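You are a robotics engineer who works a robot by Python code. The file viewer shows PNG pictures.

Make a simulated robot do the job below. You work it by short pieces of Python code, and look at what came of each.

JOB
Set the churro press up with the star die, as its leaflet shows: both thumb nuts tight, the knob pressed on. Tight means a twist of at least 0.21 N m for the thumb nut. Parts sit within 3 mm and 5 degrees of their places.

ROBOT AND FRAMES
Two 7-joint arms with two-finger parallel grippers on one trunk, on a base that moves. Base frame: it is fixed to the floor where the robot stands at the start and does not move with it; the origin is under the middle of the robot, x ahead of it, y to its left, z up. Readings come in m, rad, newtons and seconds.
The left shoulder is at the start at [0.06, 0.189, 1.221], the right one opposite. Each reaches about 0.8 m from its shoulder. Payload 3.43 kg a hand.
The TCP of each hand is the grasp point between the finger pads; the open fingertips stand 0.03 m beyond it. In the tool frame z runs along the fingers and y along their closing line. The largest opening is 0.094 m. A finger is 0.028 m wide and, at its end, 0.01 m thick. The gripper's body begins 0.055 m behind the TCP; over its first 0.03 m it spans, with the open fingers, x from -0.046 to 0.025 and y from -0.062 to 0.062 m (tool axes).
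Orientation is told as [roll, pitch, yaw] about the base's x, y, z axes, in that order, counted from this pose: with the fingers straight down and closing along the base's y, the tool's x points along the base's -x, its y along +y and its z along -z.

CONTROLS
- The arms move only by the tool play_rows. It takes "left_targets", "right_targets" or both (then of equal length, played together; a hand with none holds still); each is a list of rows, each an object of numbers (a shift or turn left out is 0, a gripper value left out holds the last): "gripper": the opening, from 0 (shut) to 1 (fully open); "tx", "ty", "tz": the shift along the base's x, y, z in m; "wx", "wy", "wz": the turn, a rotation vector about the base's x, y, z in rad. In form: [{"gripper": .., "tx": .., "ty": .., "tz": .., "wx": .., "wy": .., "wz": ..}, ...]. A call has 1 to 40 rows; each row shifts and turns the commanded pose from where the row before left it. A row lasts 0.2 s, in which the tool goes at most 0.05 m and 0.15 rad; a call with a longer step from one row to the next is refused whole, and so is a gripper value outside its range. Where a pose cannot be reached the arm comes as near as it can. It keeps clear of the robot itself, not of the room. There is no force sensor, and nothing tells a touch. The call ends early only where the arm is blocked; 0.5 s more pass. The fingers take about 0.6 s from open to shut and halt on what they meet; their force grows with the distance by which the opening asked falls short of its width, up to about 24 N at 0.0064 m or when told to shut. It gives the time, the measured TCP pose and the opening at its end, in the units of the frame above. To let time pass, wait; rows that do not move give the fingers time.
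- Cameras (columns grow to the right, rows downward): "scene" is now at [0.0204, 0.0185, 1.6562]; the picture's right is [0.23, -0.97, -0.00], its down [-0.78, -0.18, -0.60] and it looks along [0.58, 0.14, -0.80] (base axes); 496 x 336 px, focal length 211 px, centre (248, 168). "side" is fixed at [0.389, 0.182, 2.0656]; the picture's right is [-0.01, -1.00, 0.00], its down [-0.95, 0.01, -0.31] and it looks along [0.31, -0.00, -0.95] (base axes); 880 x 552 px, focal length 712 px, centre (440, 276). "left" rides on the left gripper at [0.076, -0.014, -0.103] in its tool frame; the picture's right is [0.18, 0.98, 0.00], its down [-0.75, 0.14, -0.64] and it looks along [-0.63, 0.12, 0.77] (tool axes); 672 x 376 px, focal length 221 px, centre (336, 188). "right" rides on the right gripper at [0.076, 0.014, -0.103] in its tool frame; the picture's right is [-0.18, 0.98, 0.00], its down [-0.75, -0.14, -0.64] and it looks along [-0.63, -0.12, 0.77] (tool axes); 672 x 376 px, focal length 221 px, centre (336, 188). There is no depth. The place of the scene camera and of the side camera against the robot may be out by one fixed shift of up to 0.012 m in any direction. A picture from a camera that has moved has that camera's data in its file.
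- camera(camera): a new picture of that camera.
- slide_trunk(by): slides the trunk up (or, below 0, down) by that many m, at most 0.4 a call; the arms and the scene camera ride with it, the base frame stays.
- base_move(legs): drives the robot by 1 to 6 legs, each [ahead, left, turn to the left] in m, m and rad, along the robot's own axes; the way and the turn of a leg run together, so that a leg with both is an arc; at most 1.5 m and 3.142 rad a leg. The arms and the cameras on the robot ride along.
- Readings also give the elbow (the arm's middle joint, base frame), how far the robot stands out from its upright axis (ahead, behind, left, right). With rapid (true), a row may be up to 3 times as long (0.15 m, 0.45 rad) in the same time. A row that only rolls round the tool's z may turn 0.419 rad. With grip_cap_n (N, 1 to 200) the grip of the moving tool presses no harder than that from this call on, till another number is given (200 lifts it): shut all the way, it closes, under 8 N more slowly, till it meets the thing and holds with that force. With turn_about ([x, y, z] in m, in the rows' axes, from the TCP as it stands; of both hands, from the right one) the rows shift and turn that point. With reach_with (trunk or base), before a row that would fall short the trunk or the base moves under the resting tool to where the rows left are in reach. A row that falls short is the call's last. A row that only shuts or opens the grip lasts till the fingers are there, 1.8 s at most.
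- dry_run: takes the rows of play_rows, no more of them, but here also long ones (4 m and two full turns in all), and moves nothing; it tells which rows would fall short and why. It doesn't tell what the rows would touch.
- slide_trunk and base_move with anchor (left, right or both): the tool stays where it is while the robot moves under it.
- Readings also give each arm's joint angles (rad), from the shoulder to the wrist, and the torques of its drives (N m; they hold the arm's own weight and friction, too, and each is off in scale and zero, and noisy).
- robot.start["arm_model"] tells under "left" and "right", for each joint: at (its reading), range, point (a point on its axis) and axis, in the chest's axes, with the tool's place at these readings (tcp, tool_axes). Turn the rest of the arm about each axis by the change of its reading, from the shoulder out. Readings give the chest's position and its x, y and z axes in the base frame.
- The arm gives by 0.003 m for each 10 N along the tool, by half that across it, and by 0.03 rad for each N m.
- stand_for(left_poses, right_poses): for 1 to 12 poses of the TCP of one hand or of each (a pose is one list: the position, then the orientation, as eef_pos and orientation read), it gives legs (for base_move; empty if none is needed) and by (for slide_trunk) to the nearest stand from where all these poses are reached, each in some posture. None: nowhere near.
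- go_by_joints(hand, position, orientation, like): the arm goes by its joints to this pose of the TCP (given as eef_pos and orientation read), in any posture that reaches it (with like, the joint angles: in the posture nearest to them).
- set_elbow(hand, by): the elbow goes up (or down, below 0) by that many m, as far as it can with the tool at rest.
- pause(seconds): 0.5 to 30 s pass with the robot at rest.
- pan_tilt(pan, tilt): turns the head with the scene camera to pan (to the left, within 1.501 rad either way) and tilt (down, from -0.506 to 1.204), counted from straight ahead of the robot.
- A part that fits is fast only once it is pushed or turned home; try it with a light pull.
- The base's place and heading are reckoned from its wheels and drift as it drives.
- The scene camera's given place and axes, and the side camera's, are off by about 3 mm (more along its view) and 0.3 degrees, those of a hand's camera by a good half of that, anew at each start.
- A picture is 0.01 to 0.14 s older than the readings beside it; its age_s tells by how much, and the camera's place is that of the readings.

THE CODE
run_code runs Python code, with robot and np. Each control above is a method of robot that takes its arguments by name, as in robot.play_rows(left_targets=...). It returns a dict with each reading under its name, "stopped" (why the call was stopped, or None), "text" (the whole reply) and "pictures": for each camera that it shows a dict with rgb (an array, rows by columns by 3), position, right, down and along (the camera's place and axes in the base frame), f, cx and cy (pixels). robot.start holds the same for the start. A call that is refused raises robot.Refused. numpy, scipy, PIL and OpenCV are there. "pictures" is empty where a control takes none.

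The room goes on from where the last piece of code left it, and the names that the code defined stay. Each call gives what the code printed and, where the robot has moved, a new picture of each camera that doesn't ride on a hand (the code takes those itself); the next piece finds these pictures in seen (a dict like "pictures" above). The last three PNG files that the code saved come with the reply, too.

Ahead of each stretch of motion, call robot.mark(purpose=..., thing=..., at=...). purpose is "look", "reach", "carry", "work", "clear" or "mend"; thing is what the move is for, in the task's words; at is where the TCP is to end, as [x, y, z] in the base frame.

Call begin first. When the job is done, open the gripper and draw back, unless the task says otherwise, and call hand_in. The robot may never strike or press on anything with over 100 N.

Request:
begin()

```text
The code runs in /workdir/runs/start0.
time_s: 0.0
left_eef_pos: [0.3797, 0.1649, 1.1861]
left_orientation: [0.001, 0.0, 0.0]
left_finger_gap: 0.094
left_joint angles: [-0.072, 0.119, 0.073, 2.033, 0.0, 0.918, 0.072]
left_joint torques: [0.24, -5.58, -5.79, -3.82, 0.07, 0.13, 0.07]
left_elbow: [0.142, 0.1812, 1.5229]
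right_eef_pos: [0.3237, -0.1313, 1.2073]
right_orientation: [0.001, -0.001, 0.0]
right_finger_gap: 0.0938
right_joint angles: [-0.215, -0.007, -0.028, 2.215, 0.0, 0.96, 0.215]
right_joint torques: [-0.05, -6.98, -6.16, -4.8, 0.06, -0.02, -0.05]
right_elbow: [0.0877, -0.1796, 1.5391]
trunk travel left (down, up): [-0.793, 0.197]
robot x, y, heading: [-0.0001, -0.0011, 0.003]
stands out: [0.425, 0.23, 0.259, 0.267]
chest position: [0.0007, 0.0002, 1.2209]
chest axes: [[1.0, 0.0, -0.0008], [0.0, 1.0, -0.0001], [0.0008, 0.0001, 1.0]]
head pan, tilt: [0.229, 0.927]
at 0 s; pictures: scene, side
```

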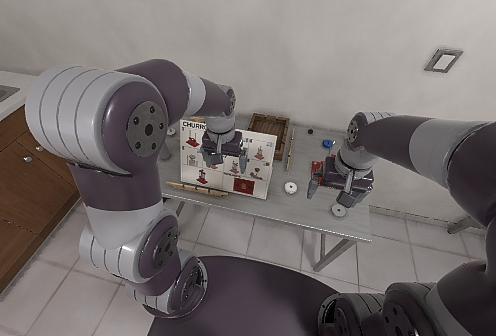

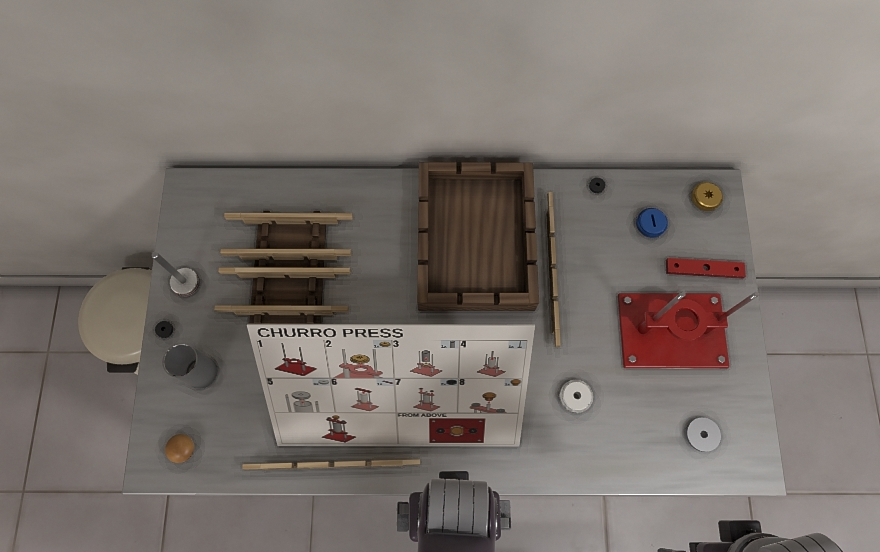

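```python
from PIL import Image
import numpy as np, cv2
print(robot.start.keys())
print(robot.start['arm_model'])
P=robot.start['pictures']
for k,v in P.items():
    print(k,{a:b for a,b in v.items() if a!='rgb'})
def crop(pic,box,s,name):
    im=Image.fromarray(pic['rgb'] if isinstance(pic,dict) else pic).crop(box)
    im=im.resize((int(im.width*s),int(im.height*s)),Image.LANCZOS); im.save(name)
crop(P['side'],(240,315,545,455),5,'a.png')
crop(P['side'],(550,160,800,470),4,'b.png')
crop(P['side'],(110,180,370,490),4,'c.png')
```

```text
dict_keys(['stopped', 'text', 'time_s', 'left_eef_pos', 'left_orientation', 'left_finger_gap', 'left_joint angles', 'left_joint torques', 'left_elbow', 'right_eef_pos', 'right_orientation', 'right_finger_gap', 'right_joint angles', 'right_joint torques', 'right_elbow', 'trunk travel left (down, up)', 'robot x, y, heading', 'stands out', 'chest position', 'chest axes', 'head pan, tilt', 'pictures', 'arm_model'])
{'left': {'at': [-0.07226, 0.11868, 0.07243, 2.03244, -0.00017, 0.91804, 0.07243], 'range': [[-2.25147, 2.25147], [-0.31416, 2.70526], [-0.45379, 1.65806], [0.03491, 2.56563], [-2.86234, 2.86234], [-2.00713, 0.95993], [-3.00197, 3.00197]], 'point': [[0.0591, 0.1888, -0.0995], [0.059, 0.1887, 0.0005], [0.0776, 0.1874, 0.1581], [0.1415, 0.1827, 0.3075], [0.2311, 0.1763, 0.2825], [0.377, 0.1657, 0.1709], [0.377, 0.1657, 0.1009]], 'axis': [[-0.0008, -0.0001, 1.0], [0.0722, 0.9974, 0.0001], [0.0722, 0.9974, 0.0001], [0.0722, 0.9974, 0.0001], [-0.7928, 0.0573, 0.6068], [0.0723, 0.9974, 0.0002], [-0.0008, -0.0001, 1.0]], 'slides': [False, False, False, False, False, False, False], 'tcp': [0.3771, 0.1657, -0.0341], 'tool_axes': [[-1.0, 0.0, -0.0008], [0.0, 1.0, 0.0001], [0.0008, 0.0001, -1.0]]}, 'right': {'at': [-0.21537, -0.00646, -0.02723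, 2.21517, 0.0, 0.95993, 0.21537], 'range': [[-2.25147, 2.25147], [-0.31416, 2.70526], [-0.45379, 1.65806], [0.03491, 2.56563], [-2.86234, 2.86234], [-2.00713, 0.95993], [-3.00197, 3.00197]], 'point': [[0.0591, -0.1889, -0.0996], [0.059, -0.1889, 0.0004], [0.0579, -0.1891, 0.1592], [0.0864, -0.1829, 0.3191], [0.1751, -0.1635, 0.2979], [0.3224, -0.1313, 0.1926], [0.3224, -0.1313, 0.1226]], 'axis': [[0.0008, 0.0001, -1.0], [-0.2138, 0.9769, -0.0001], [-0.2138, 0.9769, -0.0001], [-0.2138, 0.9769, -0.0001], [0.8008, 0.1752, -0.5728], [-0.2138, 0.9769, -0.0001], [0.0009, 0.0001, -1.0]], 'slides': [False, False, False, False, False, False, False], 'tcp': [0.3226, -0.1312, -0.0124], 'tool_axes': [[-1.0, 0.0, -0.0009], [0.0, 1.0, 0.0001], [0.0009, 0.0001, -1.0]]}}
scene {'position': array([0.0204, 0.0185, 1.6562]), 'right': array([ 2.265e-01, -9.740e-01, -1.000e-04]), 'down': array([-0.7796, -0.1812, -0.5994]), 'along': array([ 0.5838,  0.1359, -0.8004]), 'f': 210.9, 'cx': 248.0, 'cy': 168.0, 'age_s': 0.037}
right {'position': array([ 0.247 , -0.1175,  1.3093]), 'right': array([ 1.837e-01,  9.830e-01, -5.000e-04]), 'down': array([ 0.7542, -0.1406,  0.6415]), 'along': array([ 0.6305, -0.1182, -0.7672]), 'f': 221.4, 'cx': 336.0, 'cy': 188.0, 'age_s': 0.043}
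left {'position': array([0.3025, 0.1523, 1.2878]), 'right': array([-1.842e-01,  9.829e-01,  4.000e-04]), 'down': array([0.7543, 0.1412, 0.6411]), 'along': array([ 0.6301,  0.1184, -0.7674]), 'f': 221.4, 'cx': 336.0, 'cy': 188.0, 'age_s': 0.027}
side {'position': array([0.389 , 0.182 , 2.0656]), 'right': array([-0.0126, -0.9999,  0.    ]), 'down': array([-0.95  ,  0.0119, -0.312 ]), 'along': array([ 0.312 , -0.0039, -0.9501]), 'f': 712.4, 'cx': 440.0, 'cy': 276.0, 'age_s': 0.079}
at 0 s; pictures: a.png, b.png, c.png
```

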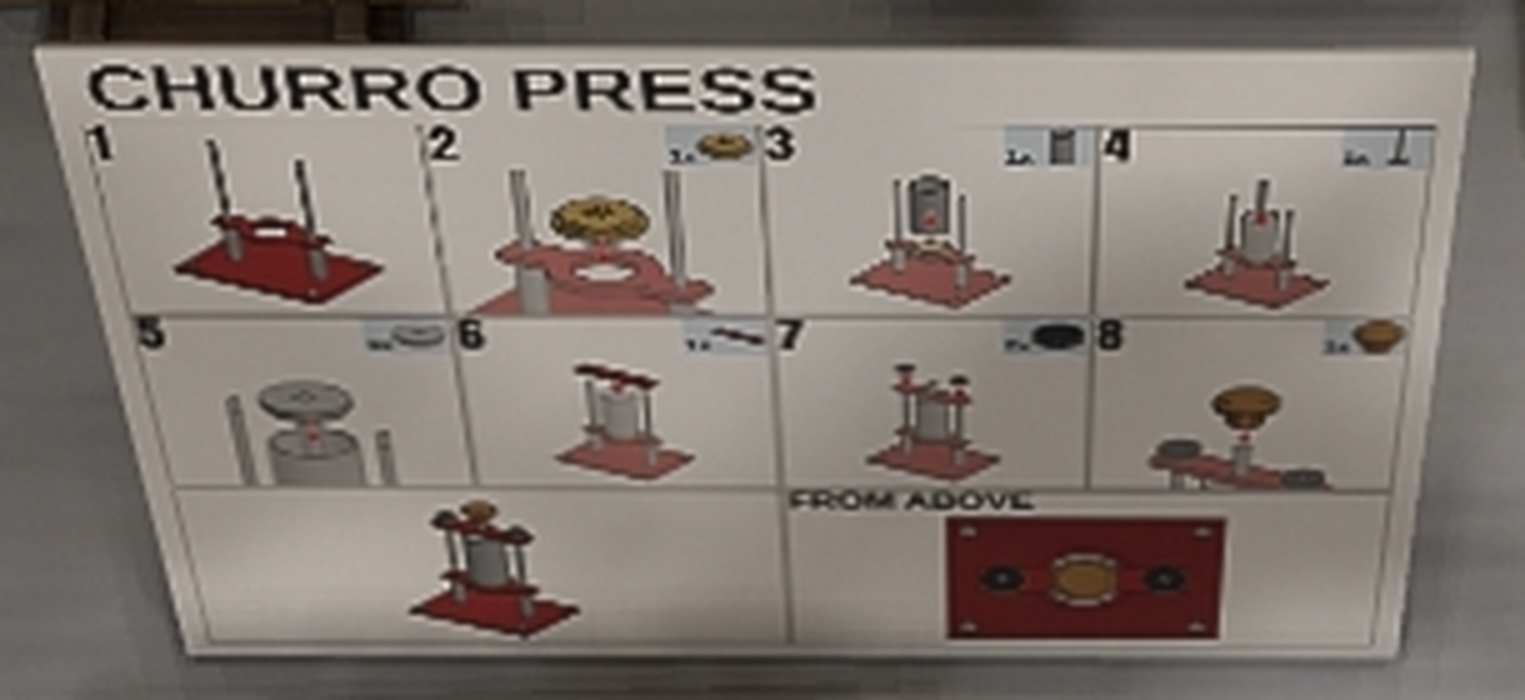

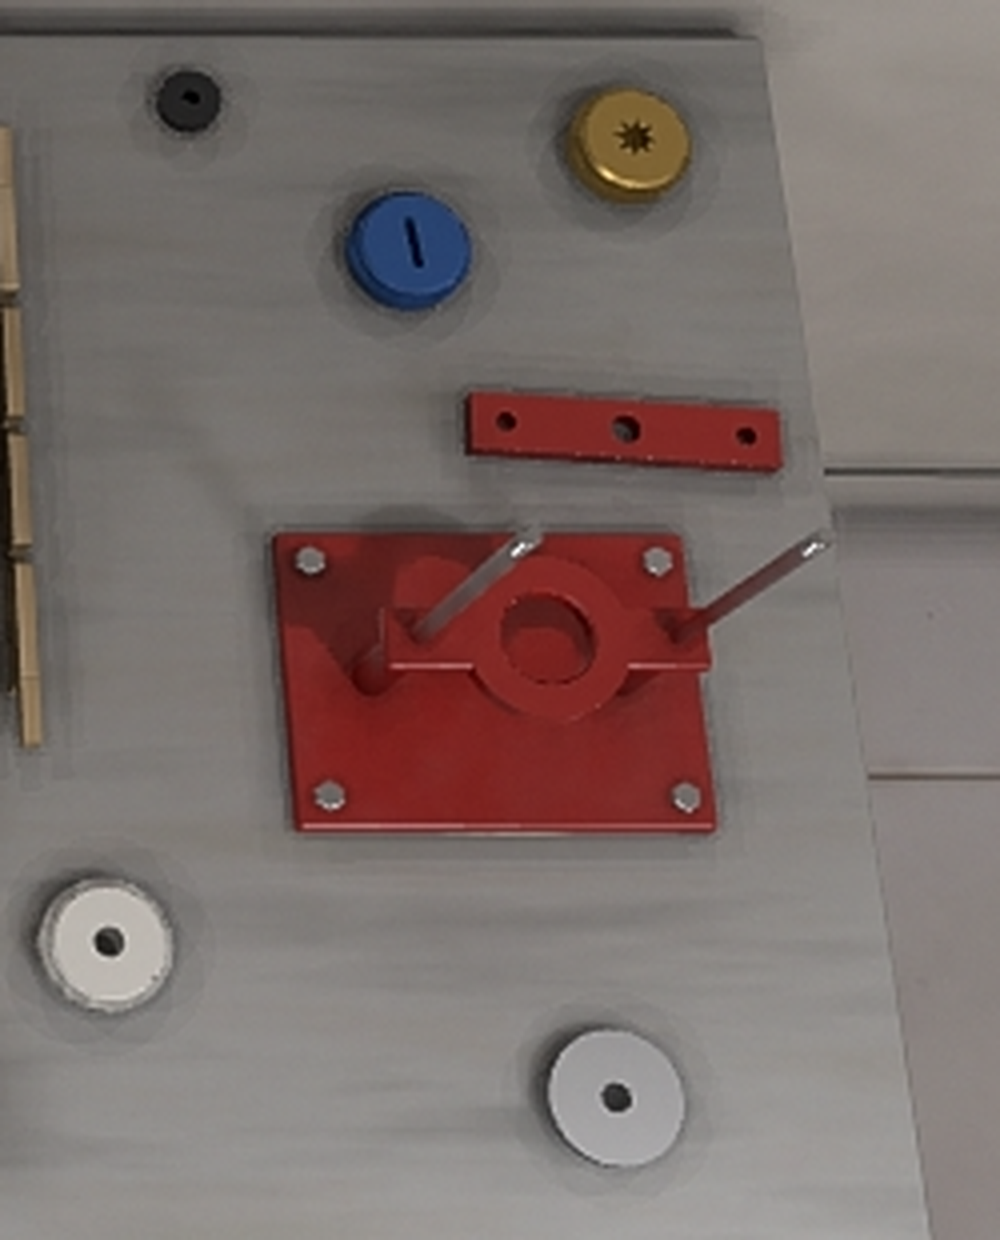

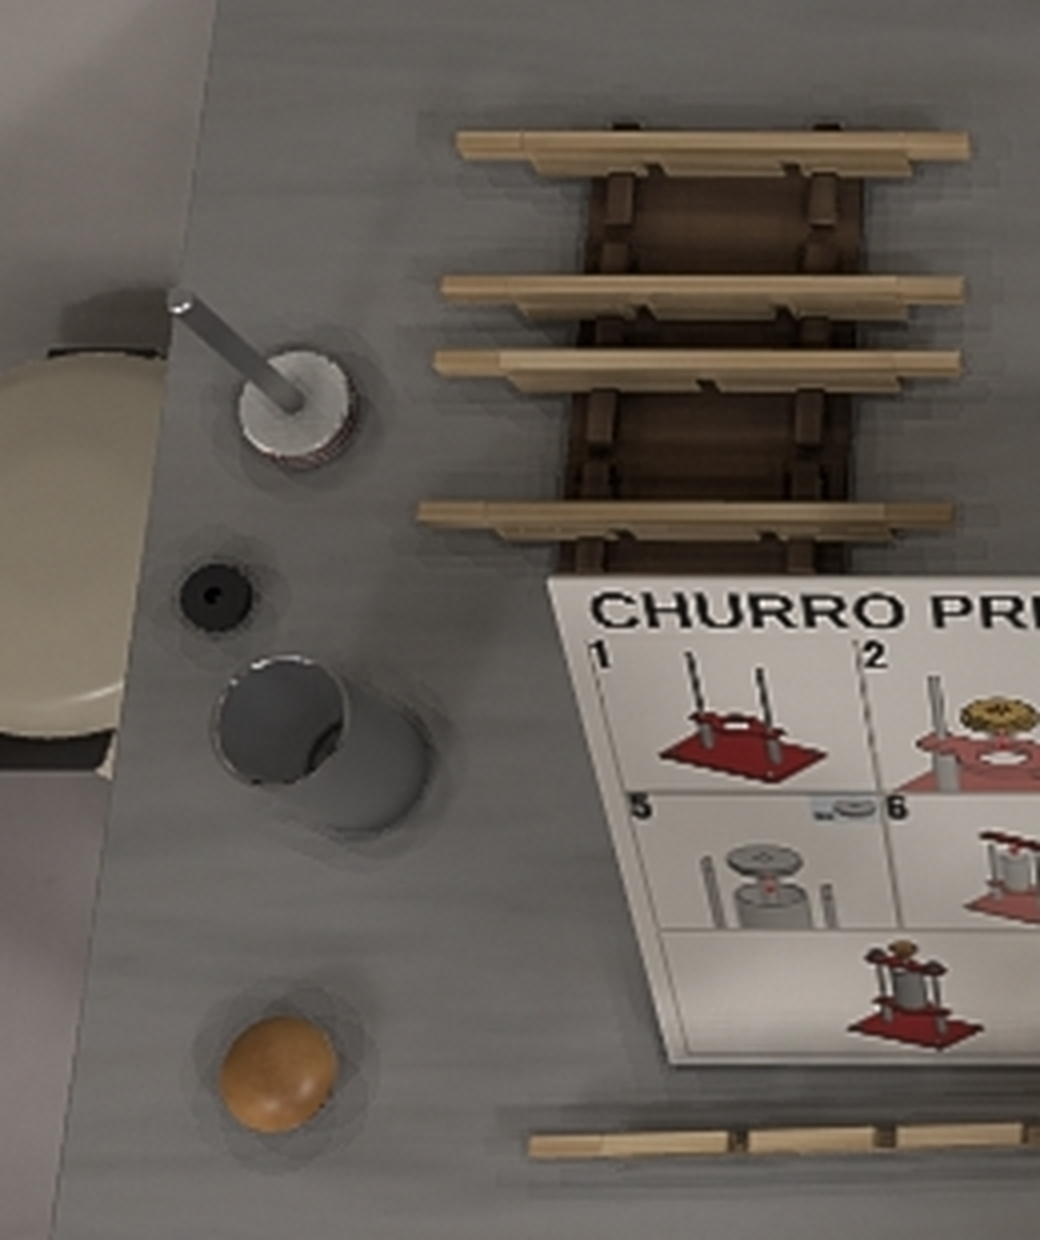

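```python
crop(P['left'],(0,0,672,376),2,'a.png')
crop(P['right'],(0,0,672,376),2,'b.png')
crop(P['scene'],(150,100,390,250),6,'c.png')
```

```text
at 0 s; pictures: a.png, b.png, c.png
```

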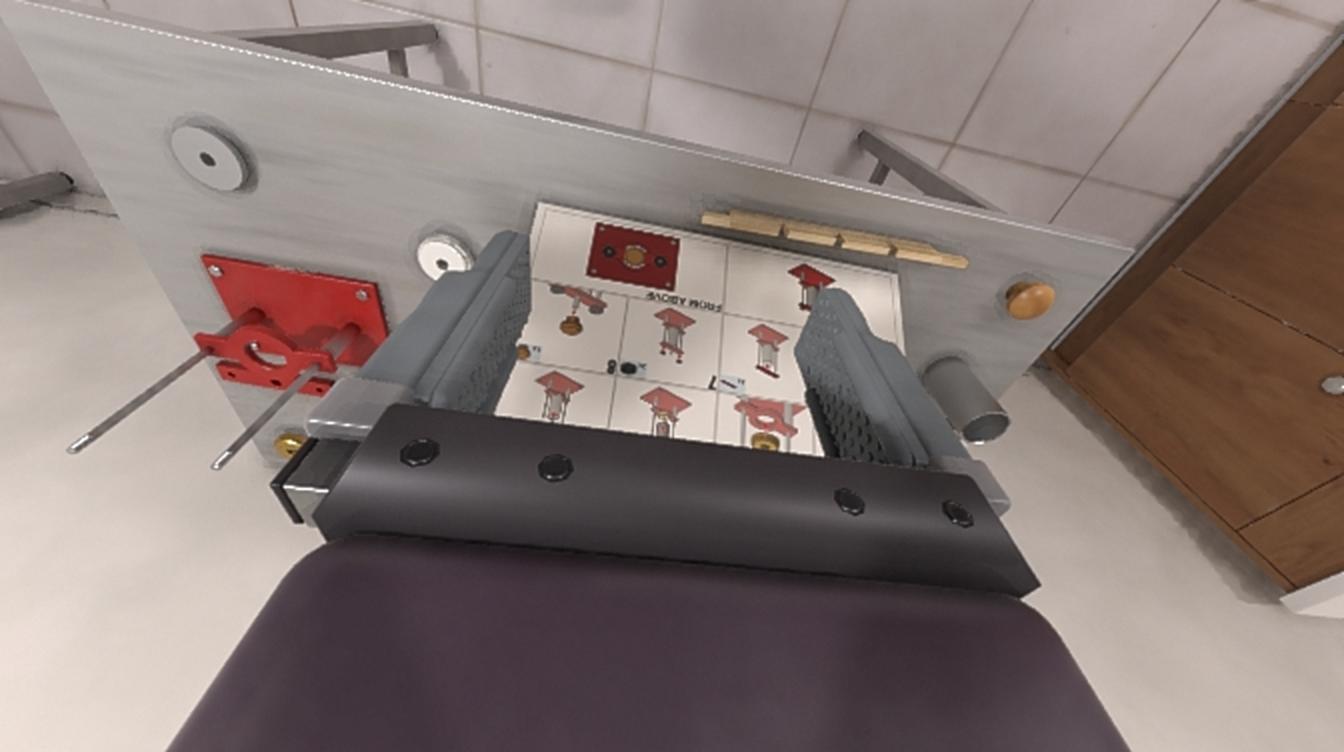

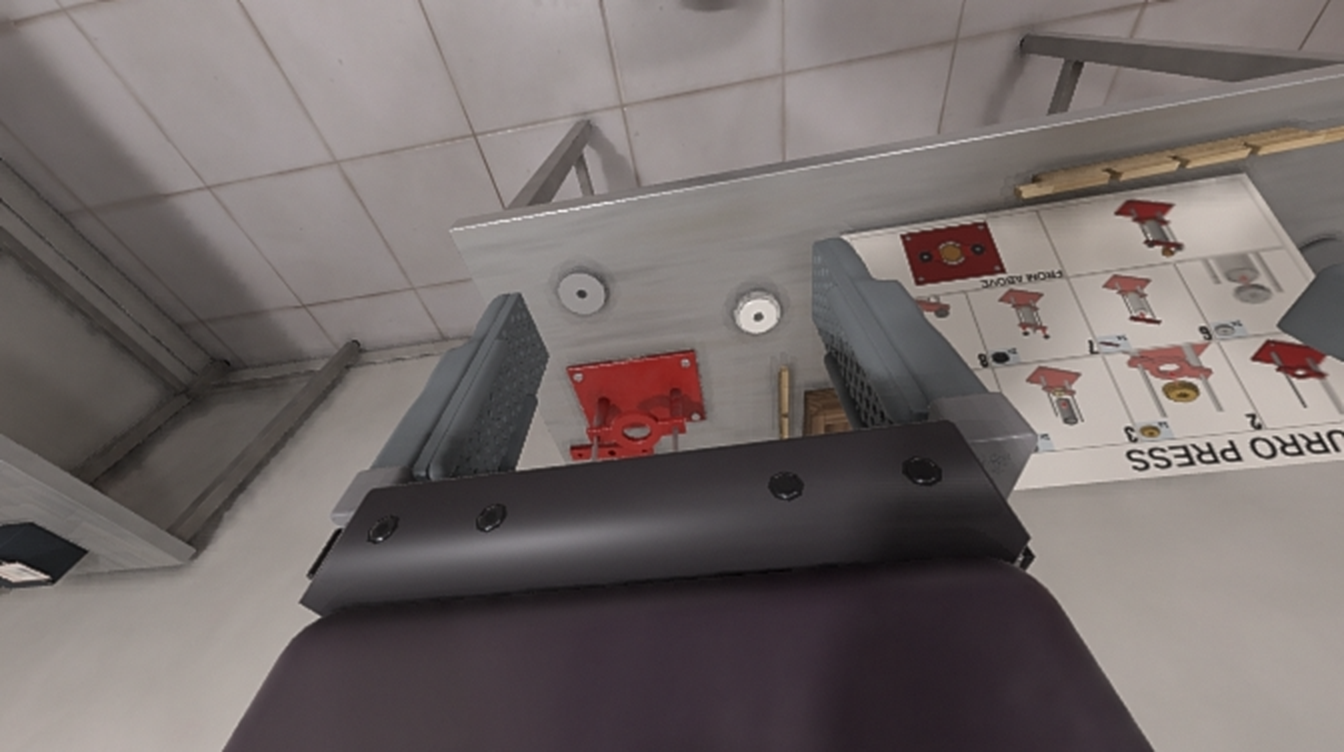

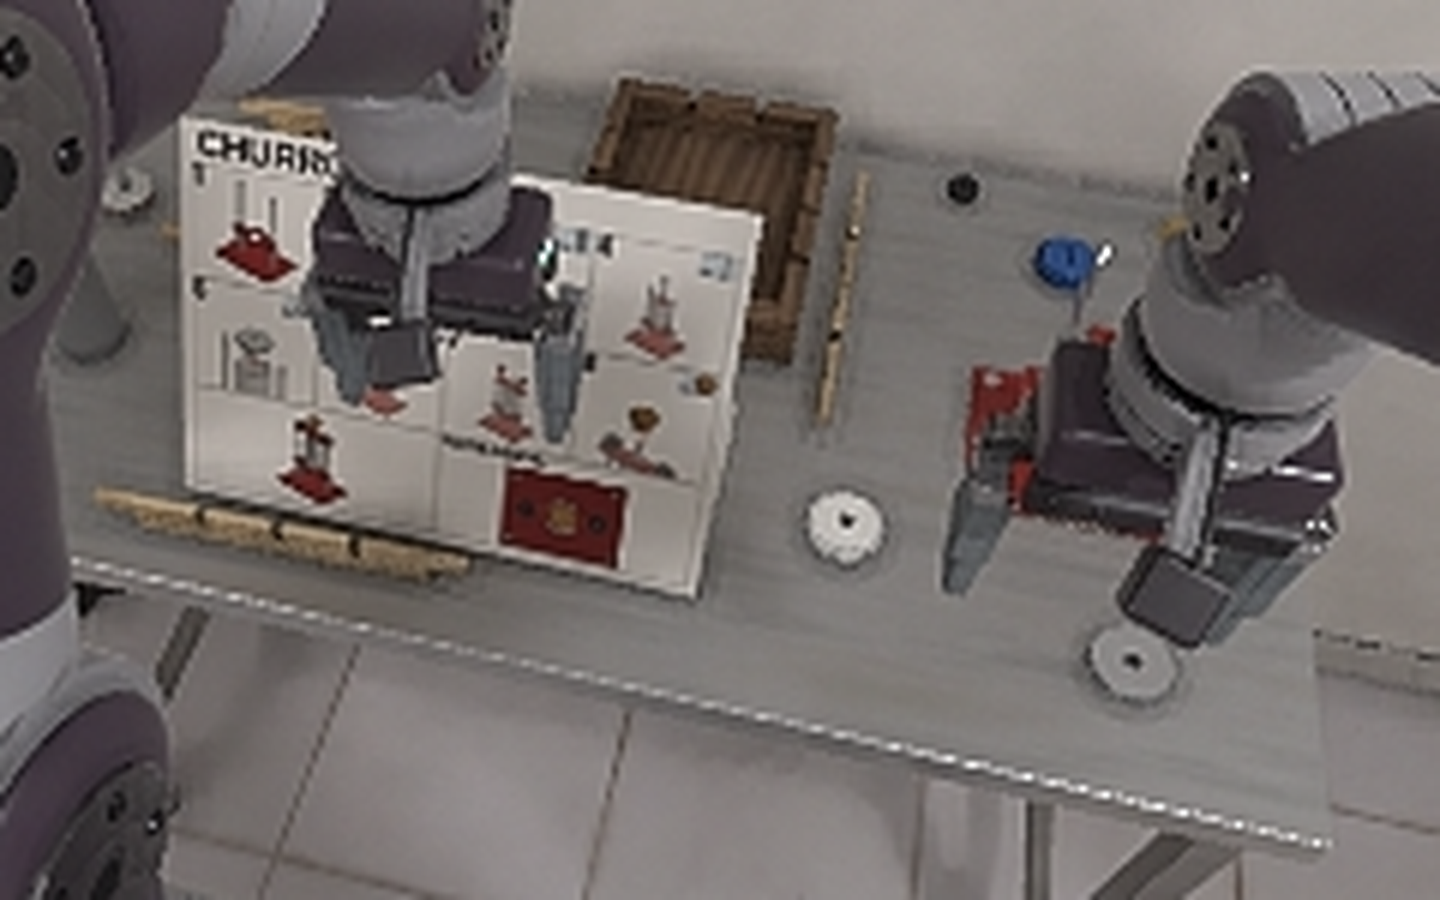

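```python
def ray(p,u,v):
    d=np.array(p['along'])+np.array(p['right'])*(u-p['cx'])/p['f']+np.array(p['down'])*(v-p['cy'])/p['f']
    return np.array(p['position'],float), d/np.linalg.norm(d)
def proj(p,X):
    X=np.asarray(X,float)-p['position']
    z=X@p['along']
    return np.stack([p['cx']+p['f']*(X@p['right'])/z, p['cy']+p['f']*(X@p['down'])/z],-1)
def onz(p,u,v,z):
    o,d=ray(p,u,v); return o+d*(z-o[2])/d[2]
def tri(obs):
    A=np.zeros((3,3));b=np.zeros(3)
    for p,u,v in obs:
        o,d=ray(p,u,v); M=np.eye(3)-np.outer(d,d); A+=M;b+=M@o
    X=np.linalg.solve(A,b)
    return X,[np.round(proj(p,X)-[u,v],1).tolist() for p,u,v in obs]
np.set_printoptions(precision=4,suppress=True,linewidth=150)
S,L,R,C=P['side'],P['left'],P['right'],P['scene']
sb=lambda u,v:(S,550+u/4,160+v/4)
sc=lambda u,v:(S,110+u/4,180+v/4)
l2=lambda u,v:(L,u/2,v/2)
r2=lambda u,v:(R,u/2,v/2)
c6=lambda u,v:(C,150+u/6,100+v/6)
for n,o in dict(white=[sb(108,941),r2(758,316),l2(442,264),c6(846,520)],
  cap=[sb(616,1097),r2(581,294),l2(207,159),c6(1132,660)],
  boltFR=[sb(686,797),r2(578,377),l2(215,270)],
  boltFL=[sb(329,795),r2(686,364),l2(363,295)],
  rodL=[sb(528,540),l2(215,467)],rodR=[sb(820,541),l2(72,449)],
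  cornerFR=[(S,786,495),r2(450,230),c6(1330,845)],
  cornerFL=[(S,123,493),l2(1135,248)],
  knob=[sc(280,1073),l2(1030,300)],
  barrel=[sc(280,718),l2(985,427)],
  ring=[sb(548,637),l2(267,351),r2(637,430)],
  blue=[sb(415,240),c6(1065,258)],
  nut=[sb(190,97),c6(962,186)],
  leafTL=[(S,247,324.5),c6(183,120)],leafTR=[(S,535,324.5),c6(762,212),r2(1000,490)],
  leafBR=[(S,520,446),c6(697,595),l2(537,203),r2(842,235)],
  ).items():
    print(n,*tri(o))
    if len(o)>2 and n not in('cornerFR','leafTR'): print('    no side',*tri(o[1:]))
```

```text
white [ 0.5757 -0.0625  0.8127] [[1.0, 0.8], [0.6, 0.2], [1.7, 0.2], [0.7, -0.0]]
    no side [ 0.5722 -0.0624  0.8175] [[0.9, 0.0], [0.7, -0.3], [0.8, 0.1]]
cap [ 0.5046 -0.2792  0.8092] [[1.9, 1.8], [1.9, 0.3], [2.1, 1.0], [0.9, 0.2]]
    no side [ 0.5009 -0.2775  0.8146] [[1.7, 0.0], [-0.0, -0.1], [1.0, 0.3]]
boltFR [ 0.6369 -0.3298  0.8071] [[2.7, 1.1], [0.8, 0.1], [1.5, 0.5]]
    no side [ 0.6354 -0.3317  0.8082] [[0.0, 0.0], [-0.0, -0.1]]
boltFL [ 0.6417 -0.1693  0.8055] [[1.9, 0.3], [0.5, -0.3], [0.8, 0.4]]
    no side [ 0.6409 -0.1708  0.8064] [[-0.0, -0.2], [-0.1, 0.2]]
rodL [ 0.6908 -0.1892  1.0354] [[1.6, 1.1], [1.9, 0.6]]
rodR [ 0.6886 -0.2999  1.0345] [[1.9, 1.5], [2.7, 0.9]]
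cornerFR [ 0.4038 -0.4122  0.7903] [[1.2, 1.3], [2.5, 0.9], [0.8, 0.4]]
cornerFL [0.4198 0.7242 0.7939] [[-0.9, 2.1], [-1.7, 1.3]]
knob [0.4923 0.6252 0.8199] [[-0.8, 1.3], [-1.1, 0.7]]
barrel [0.629  0.6101 0.904 ] [[-0.9, 1.0], [-0.9, 0.4]]
ring [ 0.6945 -0.2516  0.8733] [[2.0, 1.1], [1.6, 0.9], [0.2, -0.2]]
    no side [ 0.6894 -0.2507  0.8776] [[-0.1, 0.3], [-0.0, -0.3]]
blue [ 0.9094 -0.2294  0.8061] [[-1.8, 0.3], [0.6, -0.1]]
nut [ 0.9874 -0.1306  0.8031] [[-0.9, 0.2], [0.3, -0.0]]
leafTL [0.6505 0.4637 1.0494] [[-1.1, 0.5], [0.4, -0.0]]
leafTR [0.6096 0.059  1.097 ] [[-8.5, 17.1], [-4.1, -2.1], [-20.5, 10.2]]
leafBR [0.4906 0.0415 0.7997] [[0.3, 1.2], [0.3, 0.1], [1.2, 0.4], [-0.2, 0.8]]
    no side [0.4874 0.0411 0.805 ] [[0.3, 0.1], [0.4, -0.3], [0.3, 0.4]]
at 0 s; pictures: none, as the robot has not moved
```

```python
ZT=0.793
for n,(o,z) in dict(star=(sb(635,135),0.812),blue=(sb(415,240),0.812),nutR=(sb(190,97),0.805),barL=(sb(506,421),0.805),barM=(sb(626,429),0.805),barR=(sb(746,436),0.805),
   plunger=(sc(293,405),0.812),nutL=(sc(214,596),0.805),knob=(sc(280,1073),0.82),barrelbot=(sc(362,772),0.793),barreltop=(sc(280,718),0.90),
   tBR=((S,740,169),0.793),tBL=((S,166,168),0.793),tFR=((S,786,495),0.793),tFL=((S,123,493),0.793)).items():
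    print(n,onz(*o,z))
def sf(l=None,r=None):
    kw={}
    if l: kw['left_poses']=l
    if r: kw['right_poses']=r
    try:
        x=robot.stand_for(**kw); print(x['text'])
    except Exception as e: print('ERR',e)
sf(r=[[0.96,-0.37,0.83,0,0,0]])
sf(r=[[0.69,-0.25,0.9,0,0,0],[0.69,-0.25,1.1,0,0,0]])
sf(r=[[0.96,-0.37,0.83,0,0,0],[0.69,-0.25,0.9,0,0,0],[0.69,-0.25,1.1,0,0,0]])
sf(r=[[0.96,-0.37,0.83,0,-0.6,0],[0.69,-0.25,0.9,0,-0.6,0],[0.69,-0.25,1.1,0,-0.6,0]])
sf(r=[[0.99,-0.13,0.83,0,0,0]])
sf(l=[[0.8,0.66,0.95,0,0,0]])
```

```text
star [ 0.9608 -0.3425  0.812 ]
blue [ 0.9076 -0.2309  0.812 ]
nutR [ 0.9869 -0.1318  0.805 ]
barL [ 0.8186 -0.2661  0.805 ]
barM [ 0.8139 -0.3217  0.805 ]
barR [ 0.8097 -0.3773  0.805 ]
plunger [0.7964 0.6513 0.812 ]
nutL [0.7079 0.6807 0.805 ]
knob [0.4945 0.624  0.82  ]
barrelbot [0.6286 0.6101 0.793 ]
barreltop [0.6315 0.6101 0.9   ]
tBR [ 1.0221 -0.4193  0.793 ]
tBL [1.0386 0.7161 0.793 ]
tFR [ 0.4058 -0.4091  0.793 ]
tFL [0.4234 0.7234 0.793 ]
legs: [[0.375, -0.075, 0.0], [0.0, 0.0, 0.524]]
by: -0.1
legs: [[0.225, 0.0, 0.0]]
by: 0.0
legs: [[0.375, -0.15, 0.0], [0.0, 0.0, 0.262]]
by: -0.1
legs: [[0.3, -0.15, 0.0], [0.0, 0.0, 0.262]]
by: -0.1
legs: [[0.375, 0.0, 0.0], [0.0, 0.0, 0.524]]
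by: -0.1
legs: [[0.375, 0.225, 0.0]]
by: 0.0
at 0 s; pictures: scene, side
```

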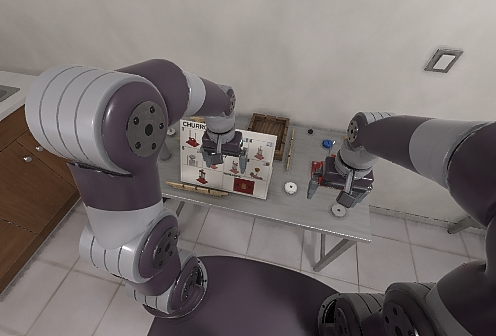

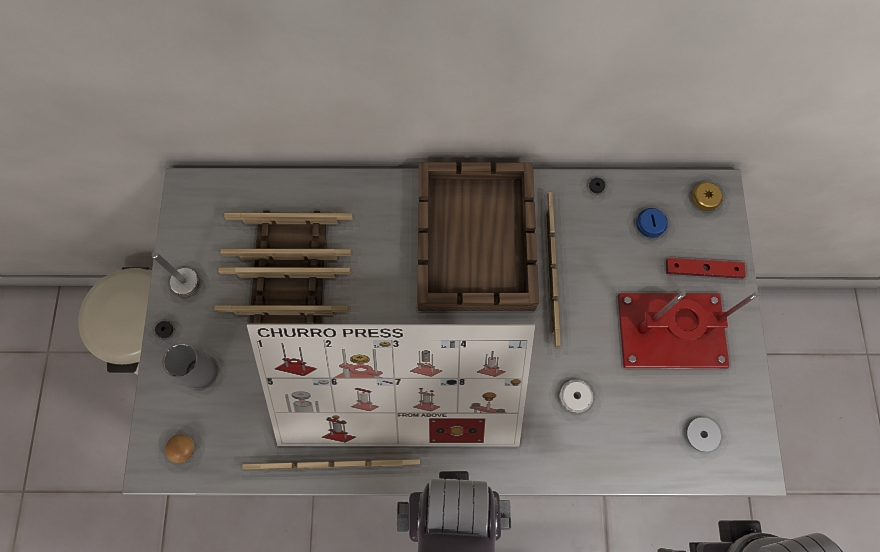

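```python
def tiles(items,name,cols=3,size=480):
    ims=[]
    for pic,(u,v),h in items:
        a=pic['rgb'] if isinstance(pic,dict) else pic
        im=Image.fromarray(a).crop((int(u-h),int(v-h),int(u+h),int(v+h))).resize((size,size),Image.BICUBIC)
        ims.append(im)
    rows=(len(ims)+cols-1)//cols
    o=Image.new('RGB',(cols*size,rows*size))
    for i,im in enumerate(ims): o.paste(im,((i%cols)*size,(i//cols)*size))
    o.save(name)
tiles([(S,(708,196),24),(S,(652,222),24),(S,(576,396),24),(S,(703,434),24),(L,(222,130),24),(L,(106,78),24)],'a.png')
tiles([(S,(358,362),24),(R,(588,188),28),(S,(427,362),24),(S,(490,362),24),(S,(301,400),24),(R,(622,140),28)],'b.png')
tiles([(S,(178,275),32),(S,(164,329),16),(S,(597,185),16),(L,(515,149),24),(L,(485,200),32),(L,(135,175),48)],'c.png')
```

```text
at 0 s; pictures: a.png, b.png, c.png
```

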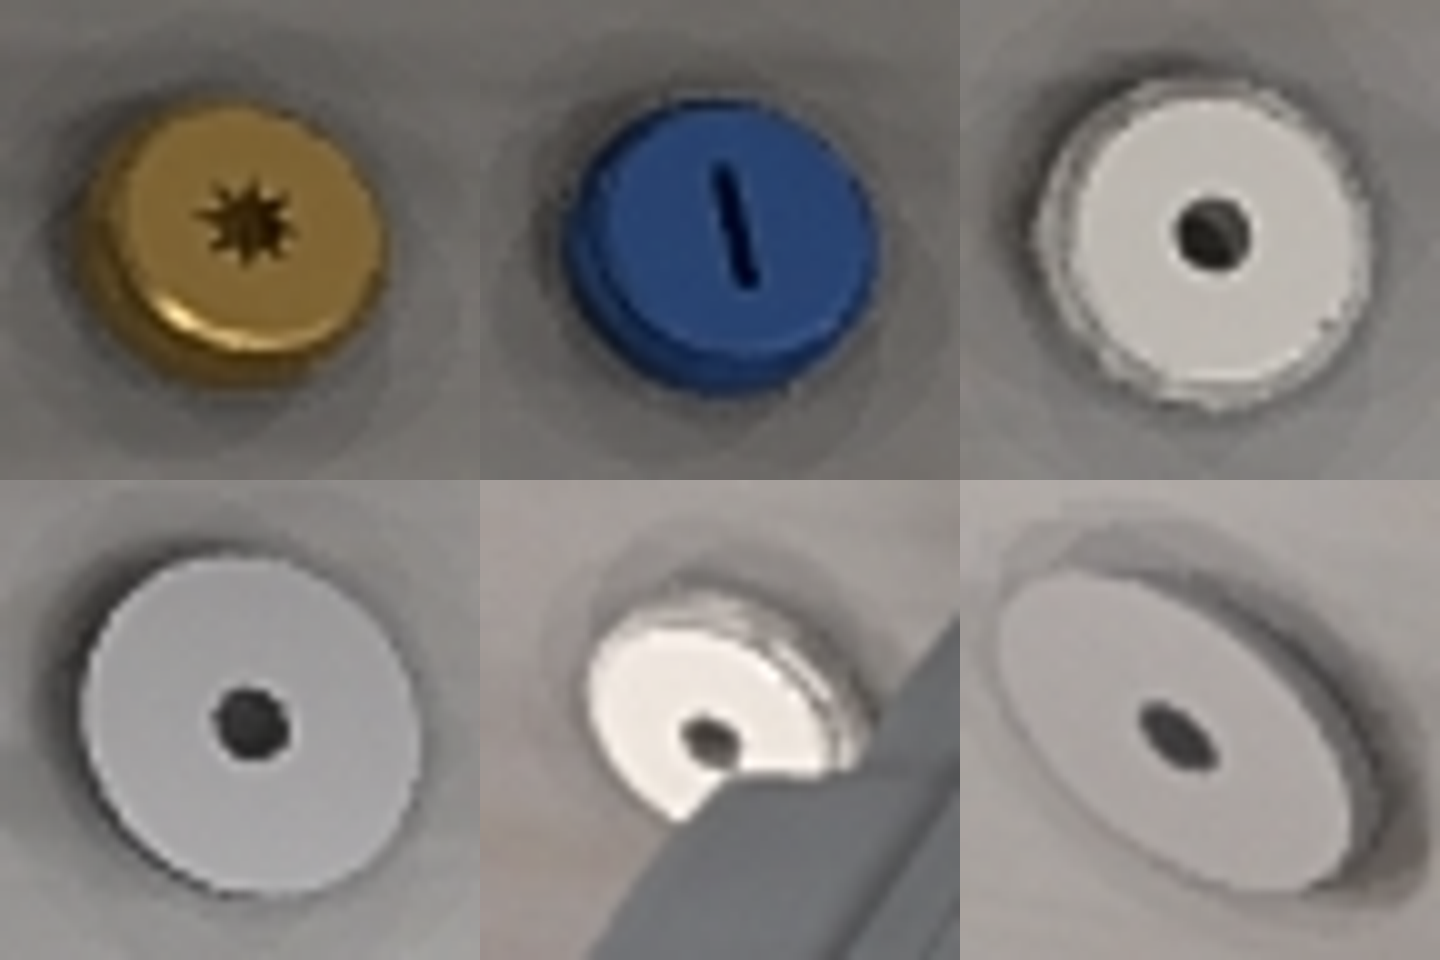

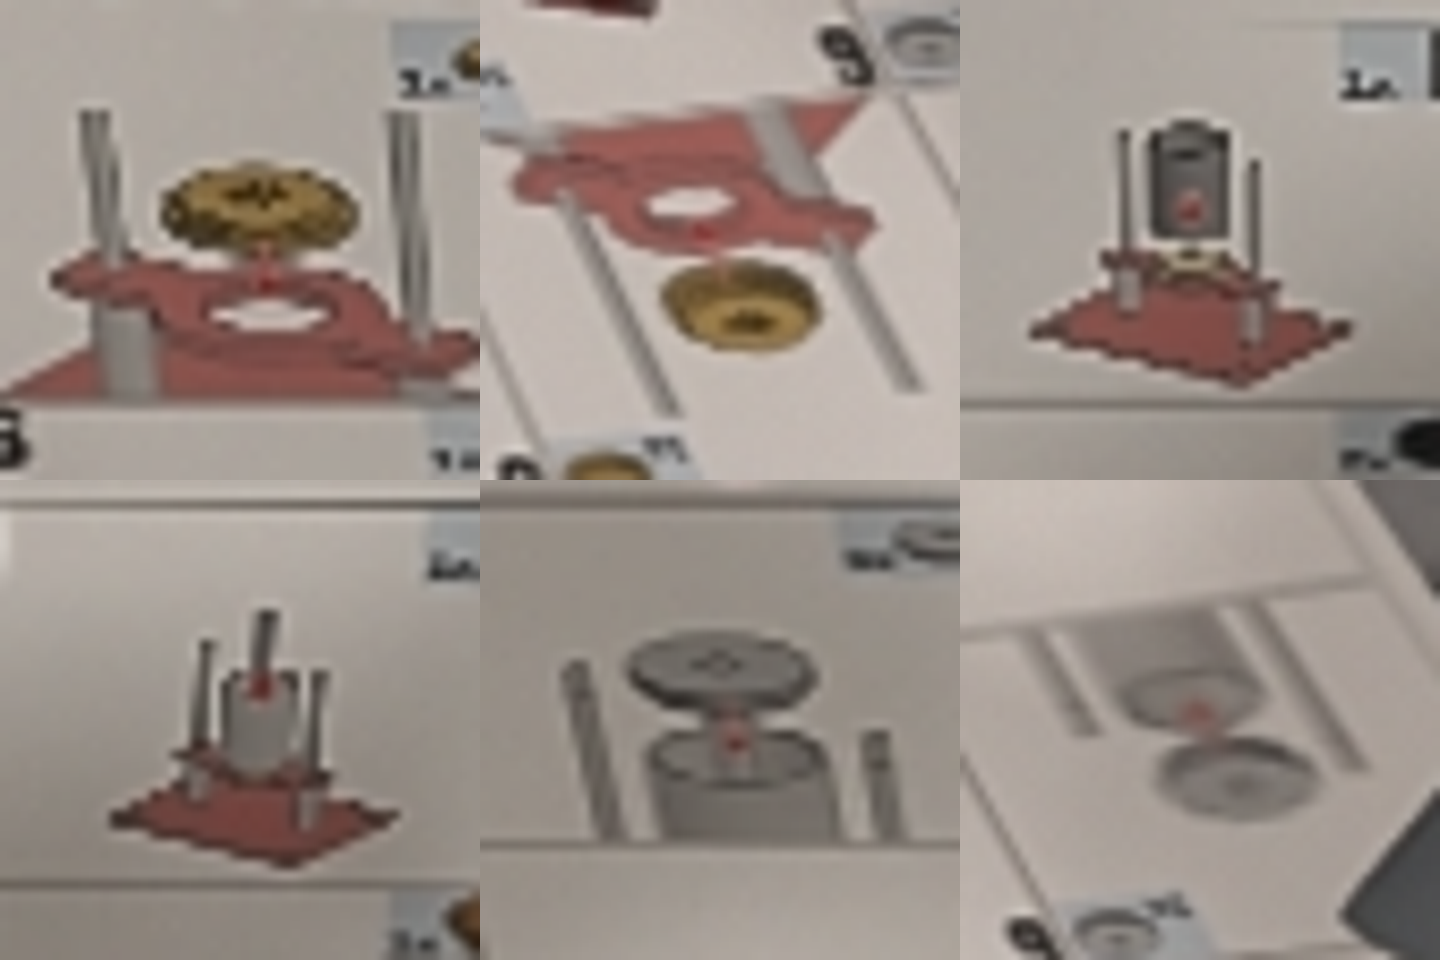

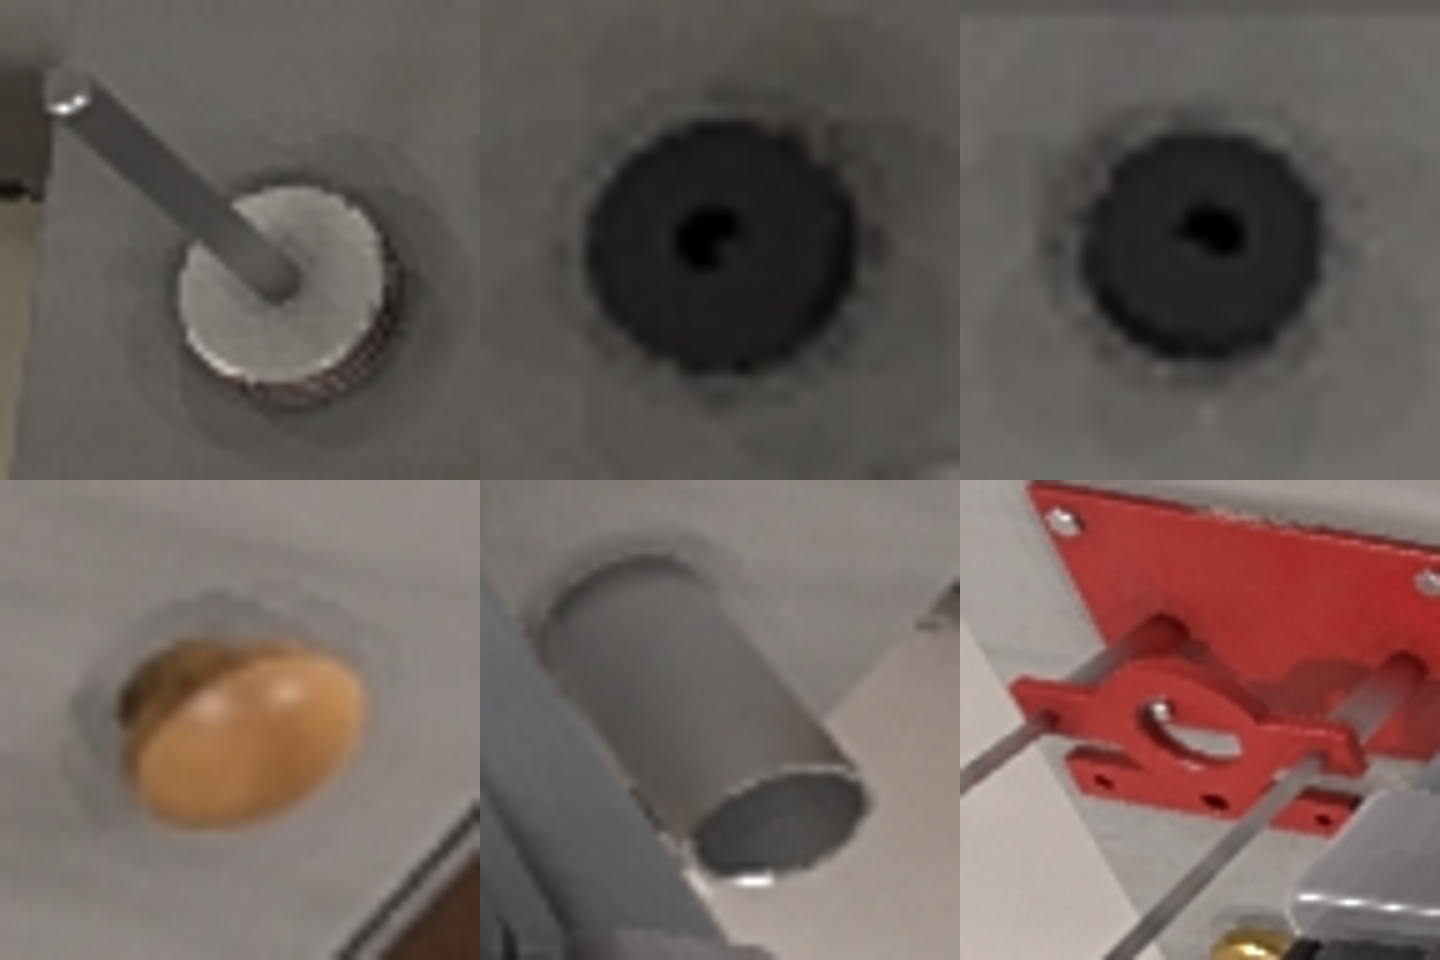

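```python
from scipy.spatial.transform import Rotation as Rot
R0=np.diag([-1.,1,-1])
def Rof(o): return Rot.from_euler('xyz',o).as_matrix()@R0
def oof(Rm): return Rot.from_matrix(Rm@R0.T).as_euler('xyz')
st=robot.start
def campose_tool(p,pos,o):
    Rt=Rof(o); return dict(p,position=Rt.T@(p['position']-np.array(pos)),right=Rt.T@p['right'],down=Rt.T@p['down'],along=Rt.T@p['along'])
Rt=campose_tool(R,st['right_eef_pos'],st['right_orientation']); Lt=campose_tool(L,st['left_eef_pos'],st['left_orientation'])
for c in (Rt,Lt): print({k:v for k,v in c.items() if k!='rgb'})
def rect(p,O,U,V,nu,nv,step):
    uu,vv=np.meshgrid((np.arange(nu)-nu/2+.5)*step,(np.arange(nv)-nv/2+.5)*step)
    X=np.array(O)+uu[...,None]*np.array(U)+vv[...,None]*np.array(V)
    q=proj(p,X).astype(np.float32)-0.5
    return cv2.remap(p['rgb'],q[...,0],q[...,1],cv2.INTER_CUBIC)
def grid(im,step,every=0.01,col=(0,255,0)):
    im=im.copy(); h,w=im.shape[:2]; n=every/step
    for i in range(-50,51):
        for j in range(-50,51):
            x=int(w/2+i*n);y=int(h/2+j*n)
            if 0<=x<w and 0<=y<h: cv2.circle(im,(x,y),2 if (i or j) else 4,col,-1)
    return im
ims=[grid(rect(c,(0,y,0),(1,0,0),(0,0,1),600,900,1e-4),1e-4) for c,y in((Rt,-0.047),(Lt,0.047))]
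Image.fromarray(np.hstack(ims)).save('a.png')
tiles([(R,(245,190),56),(R,(440,170),56)],'b.png',2,700)
```

```text
{'position': array([ 0.0766,  0.0139, -0.1021]), 'right': array([-0.1837,  0.983 ,  0.0017]), 'down': array([-0.7548, -0.14  , -0.6409]), 'along': array([-0.6297, -0.119 ,  0.7677]), 'f': 221.4, 'cx': 336.0, 'cy': 188.0, 'age_s': 0.043}
{'position': array([ 0.0772, -0.0125, -0.1017]), 'right': array([0.1842, 0.9829, 0.0006]), 'down': array([-0.7543,  0.1418, -0.641 ]), 'along': array([-0.6301,  0.1176,  0.7675]), 'f': 221.4, 'cx': 336.0, 'cy': 188.0, 'age_s': 0.027}
at 0 s; pictures: a.png, b.png
```

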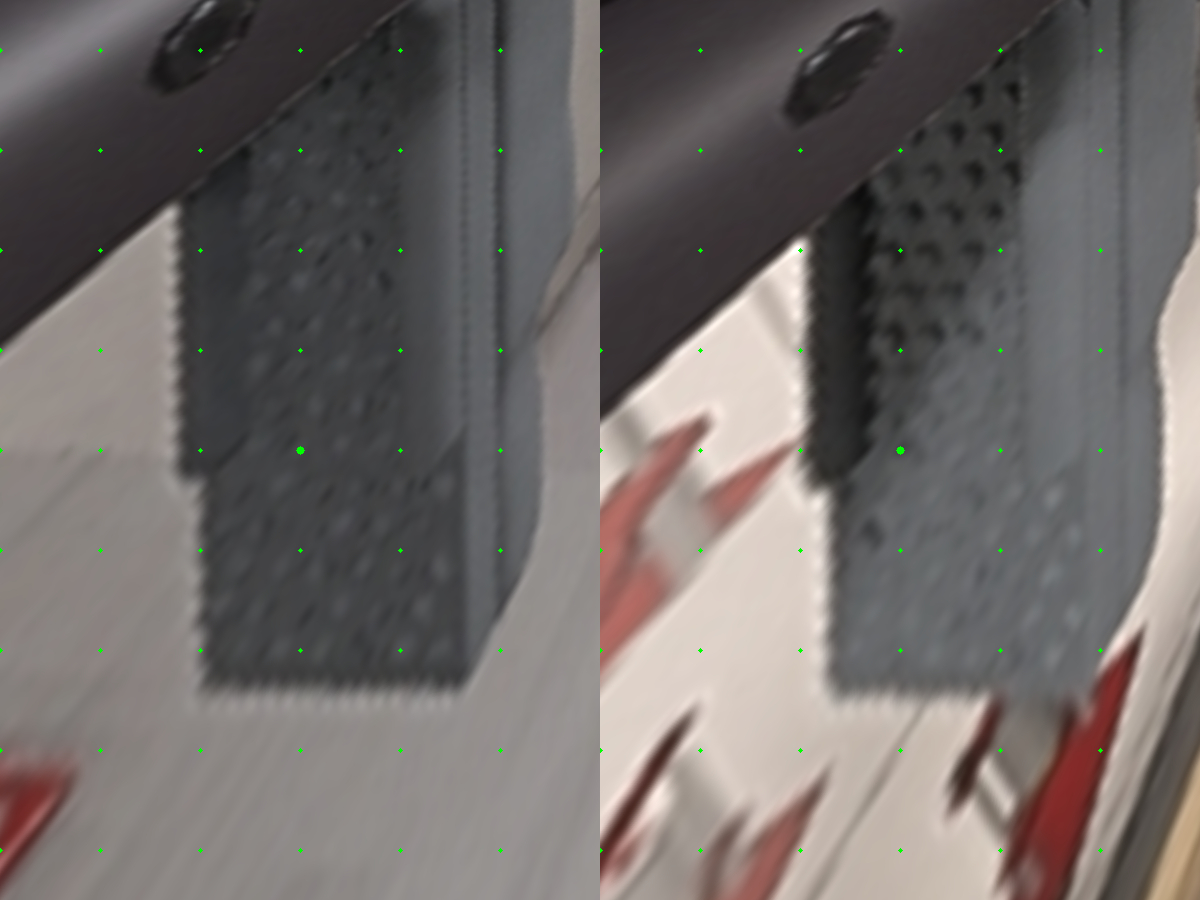

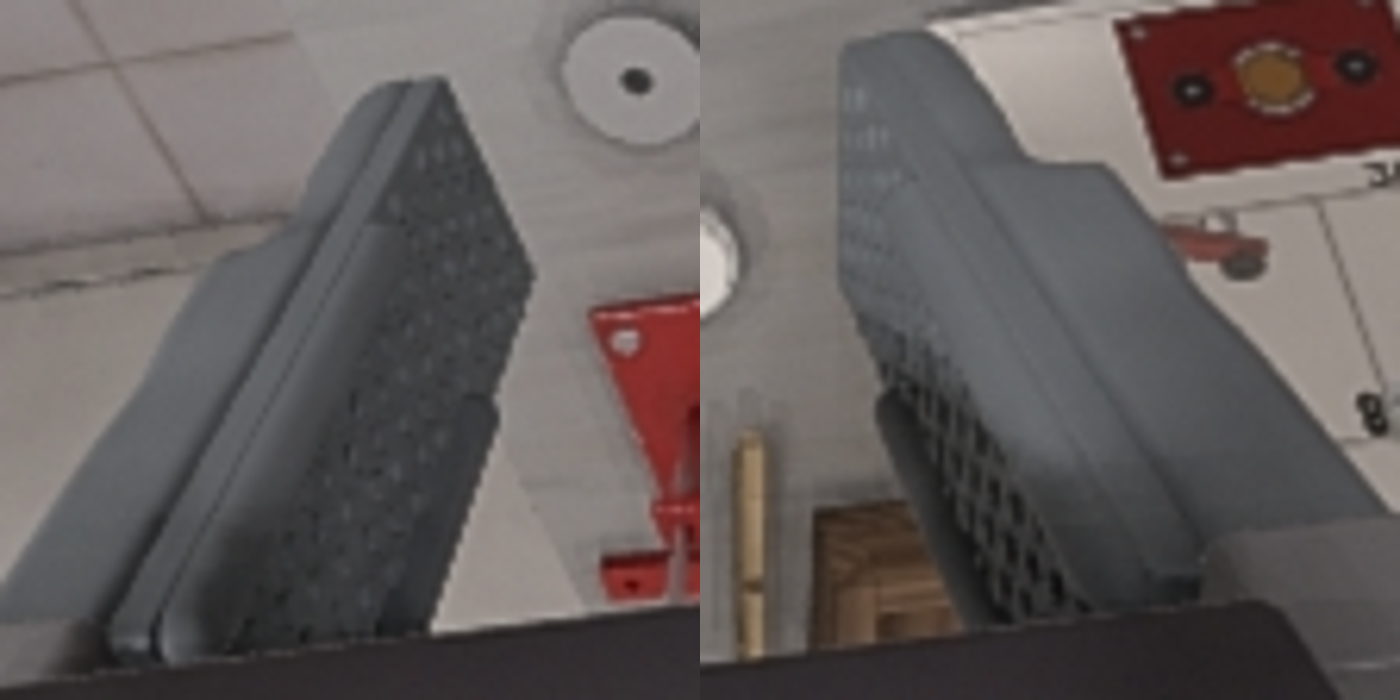

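```python
print('footFR',onz(*r2(588,122),0),onz(*l2(435,33),0), onz(C,316,270,0))
print('footFL',onz(*l2(862,135),0))
print('footBR',onz(*l2(70,180),0))
print('r top dark',onz(*r2(710,8),0),onz(*r2(710,8),0.3))
print('wall',onz(S,820,287,0),onz(S,30,287,0),onz(S,820,275,0.08))
from scipy.optimize import least_squares
AM=st['arm_model']
def fk(hand,q,pts=False):
    m=AM[hand]; Rm=np.eye(3); t=np.zeros(3); Ps=[]
    for i in range(7):
        p=np.array(m['point'][i]); a=np.array(m['axis'][i]); a/=np.linalg.norm(a)
        Ps.append(Rm@p+t)
        Ri=Rot.from_rotvec(a*(q[i]-m['at'][i])).as_matrix()
        t=t+Rm@(p-Ri@p); Rm=Rm@Ri
    T=Rm@np.array(m['tcp'])+t; RT=Rm@np.array(m['tool_axes']).T
    return (T,RT,np.array(Ps)) if pts else (T,RT)
def Rz(a): return Rot.from_rotvec([0,0,a]).as_matrix()
def ik(hand,pos,Rm,base=(0,0,0),cz=1.221,q0=None):
    Rb=Rz(base[2]); c=np.array([base[0],base[1],cz])
    p=Rb.T@(np.array(pos)-c); Rr=Rb.T@Rm
    rg=np.array(AM[hand]['range']); q0=np.array(AM[hand]['at'] if q0 is None else q0,float); q0=np.clip(q0,rg[:,0]+1e-3,rg[:,1]-1e-3)
    def f(q):
        T,RT=fk(hand,q); return np.r_[(T-p)*100,Rot.from_matrix(RT@Rr.T).as_rotvec()*30,(q-q0)*0.01]
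    s=least_squares(f,q0,bounds=(rg[:,0],rg[:,1]))
    e=f(s.x); Ps=fk(hand,s.x,True)[2]@Rb.T+c
    return s.x,np.linalg.norm(e[:3])/100,np.linalg.norm(e[3:6])/30,Ps
sf(r=[[0.987,-0.132,0.825,0,0,0],[0.69,-0.25,1.1,0,0,0],[0.81,-0.32,0.83,0,0,1.57],[0.505,-0.28,0.83,0,0,0]])
sf(l=[[0.987,-0.132,0.825,0,0,0]])
sf(l=[[0.63,0.61,0.92,0,0,0]],r=[[0.80,0.65,0.97,0,0,0]])
sf(r=[[0.63,0.61,0.92,0,0,0]],l=[[0.80,0.65,0.97,0,0,0]])
sf(r=[[0.495,0.62,0.83,0,0,0]],l=[[0.708,0.68,0.825,0,0,0]])
sf(l=[[0.69,-0.25,1.2,0,0,0],[0.69,-0.25,1.0,0,0,0]],r=[[0.69,-0.25,1.2,0,0,0],[0.69,-0.25,1.0,0,0,0]])
sf(l=[[0.69,-0.25,1.2,0,0,0],[0.69,-0.25,1.0,0,0,0]])
sf(r=[[1.02,0.2,1.3,0,0,0]])
```

```text
footFR [ 0.435  -0.3759  0.    ] [ 0.4496 -0.3744  0.    ] [ 0.4454 -0.3852  0.    ]
footFL [0.4646 0.6868 0.    ]
footBR [ 0.9718 -1.4155  0.    ]
r top dark [ 0.2666 -0.0339  0.    ] [ 0.2621 -0.0531  0.3   ]
wall [ 1.0176 -0.9797  0.    ] [1.0478 1.4188 0.    ] [ 1.0301 -0.9414  0.08  ]
legs: [[0.375, 0.0, 0.0], [0.0, 0.0, 0.524]]
by: 0.0
legs: [[0.675, -0.675, 0.0]]
by: 0.0
legs: [[0.3, 0.45, 0.0], [0.0, 0.0, 1.047]]
by: 0.1
legs: [[0.3, 0.45, 0.0]]
by: 0.0
legs: [[0.225, 0.45, 0.0]]
by: 0.0
legs: [[0.3, -0.075, 0.0], [0.0, 0.0, -0.262]]
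by: 0.1
legs: [[0.225, -0.15, 0.0], [0.0, 0.0, -0.262]]
by: 0.1
legs: None
by: None
at 0 s; pictures: scene, side
```

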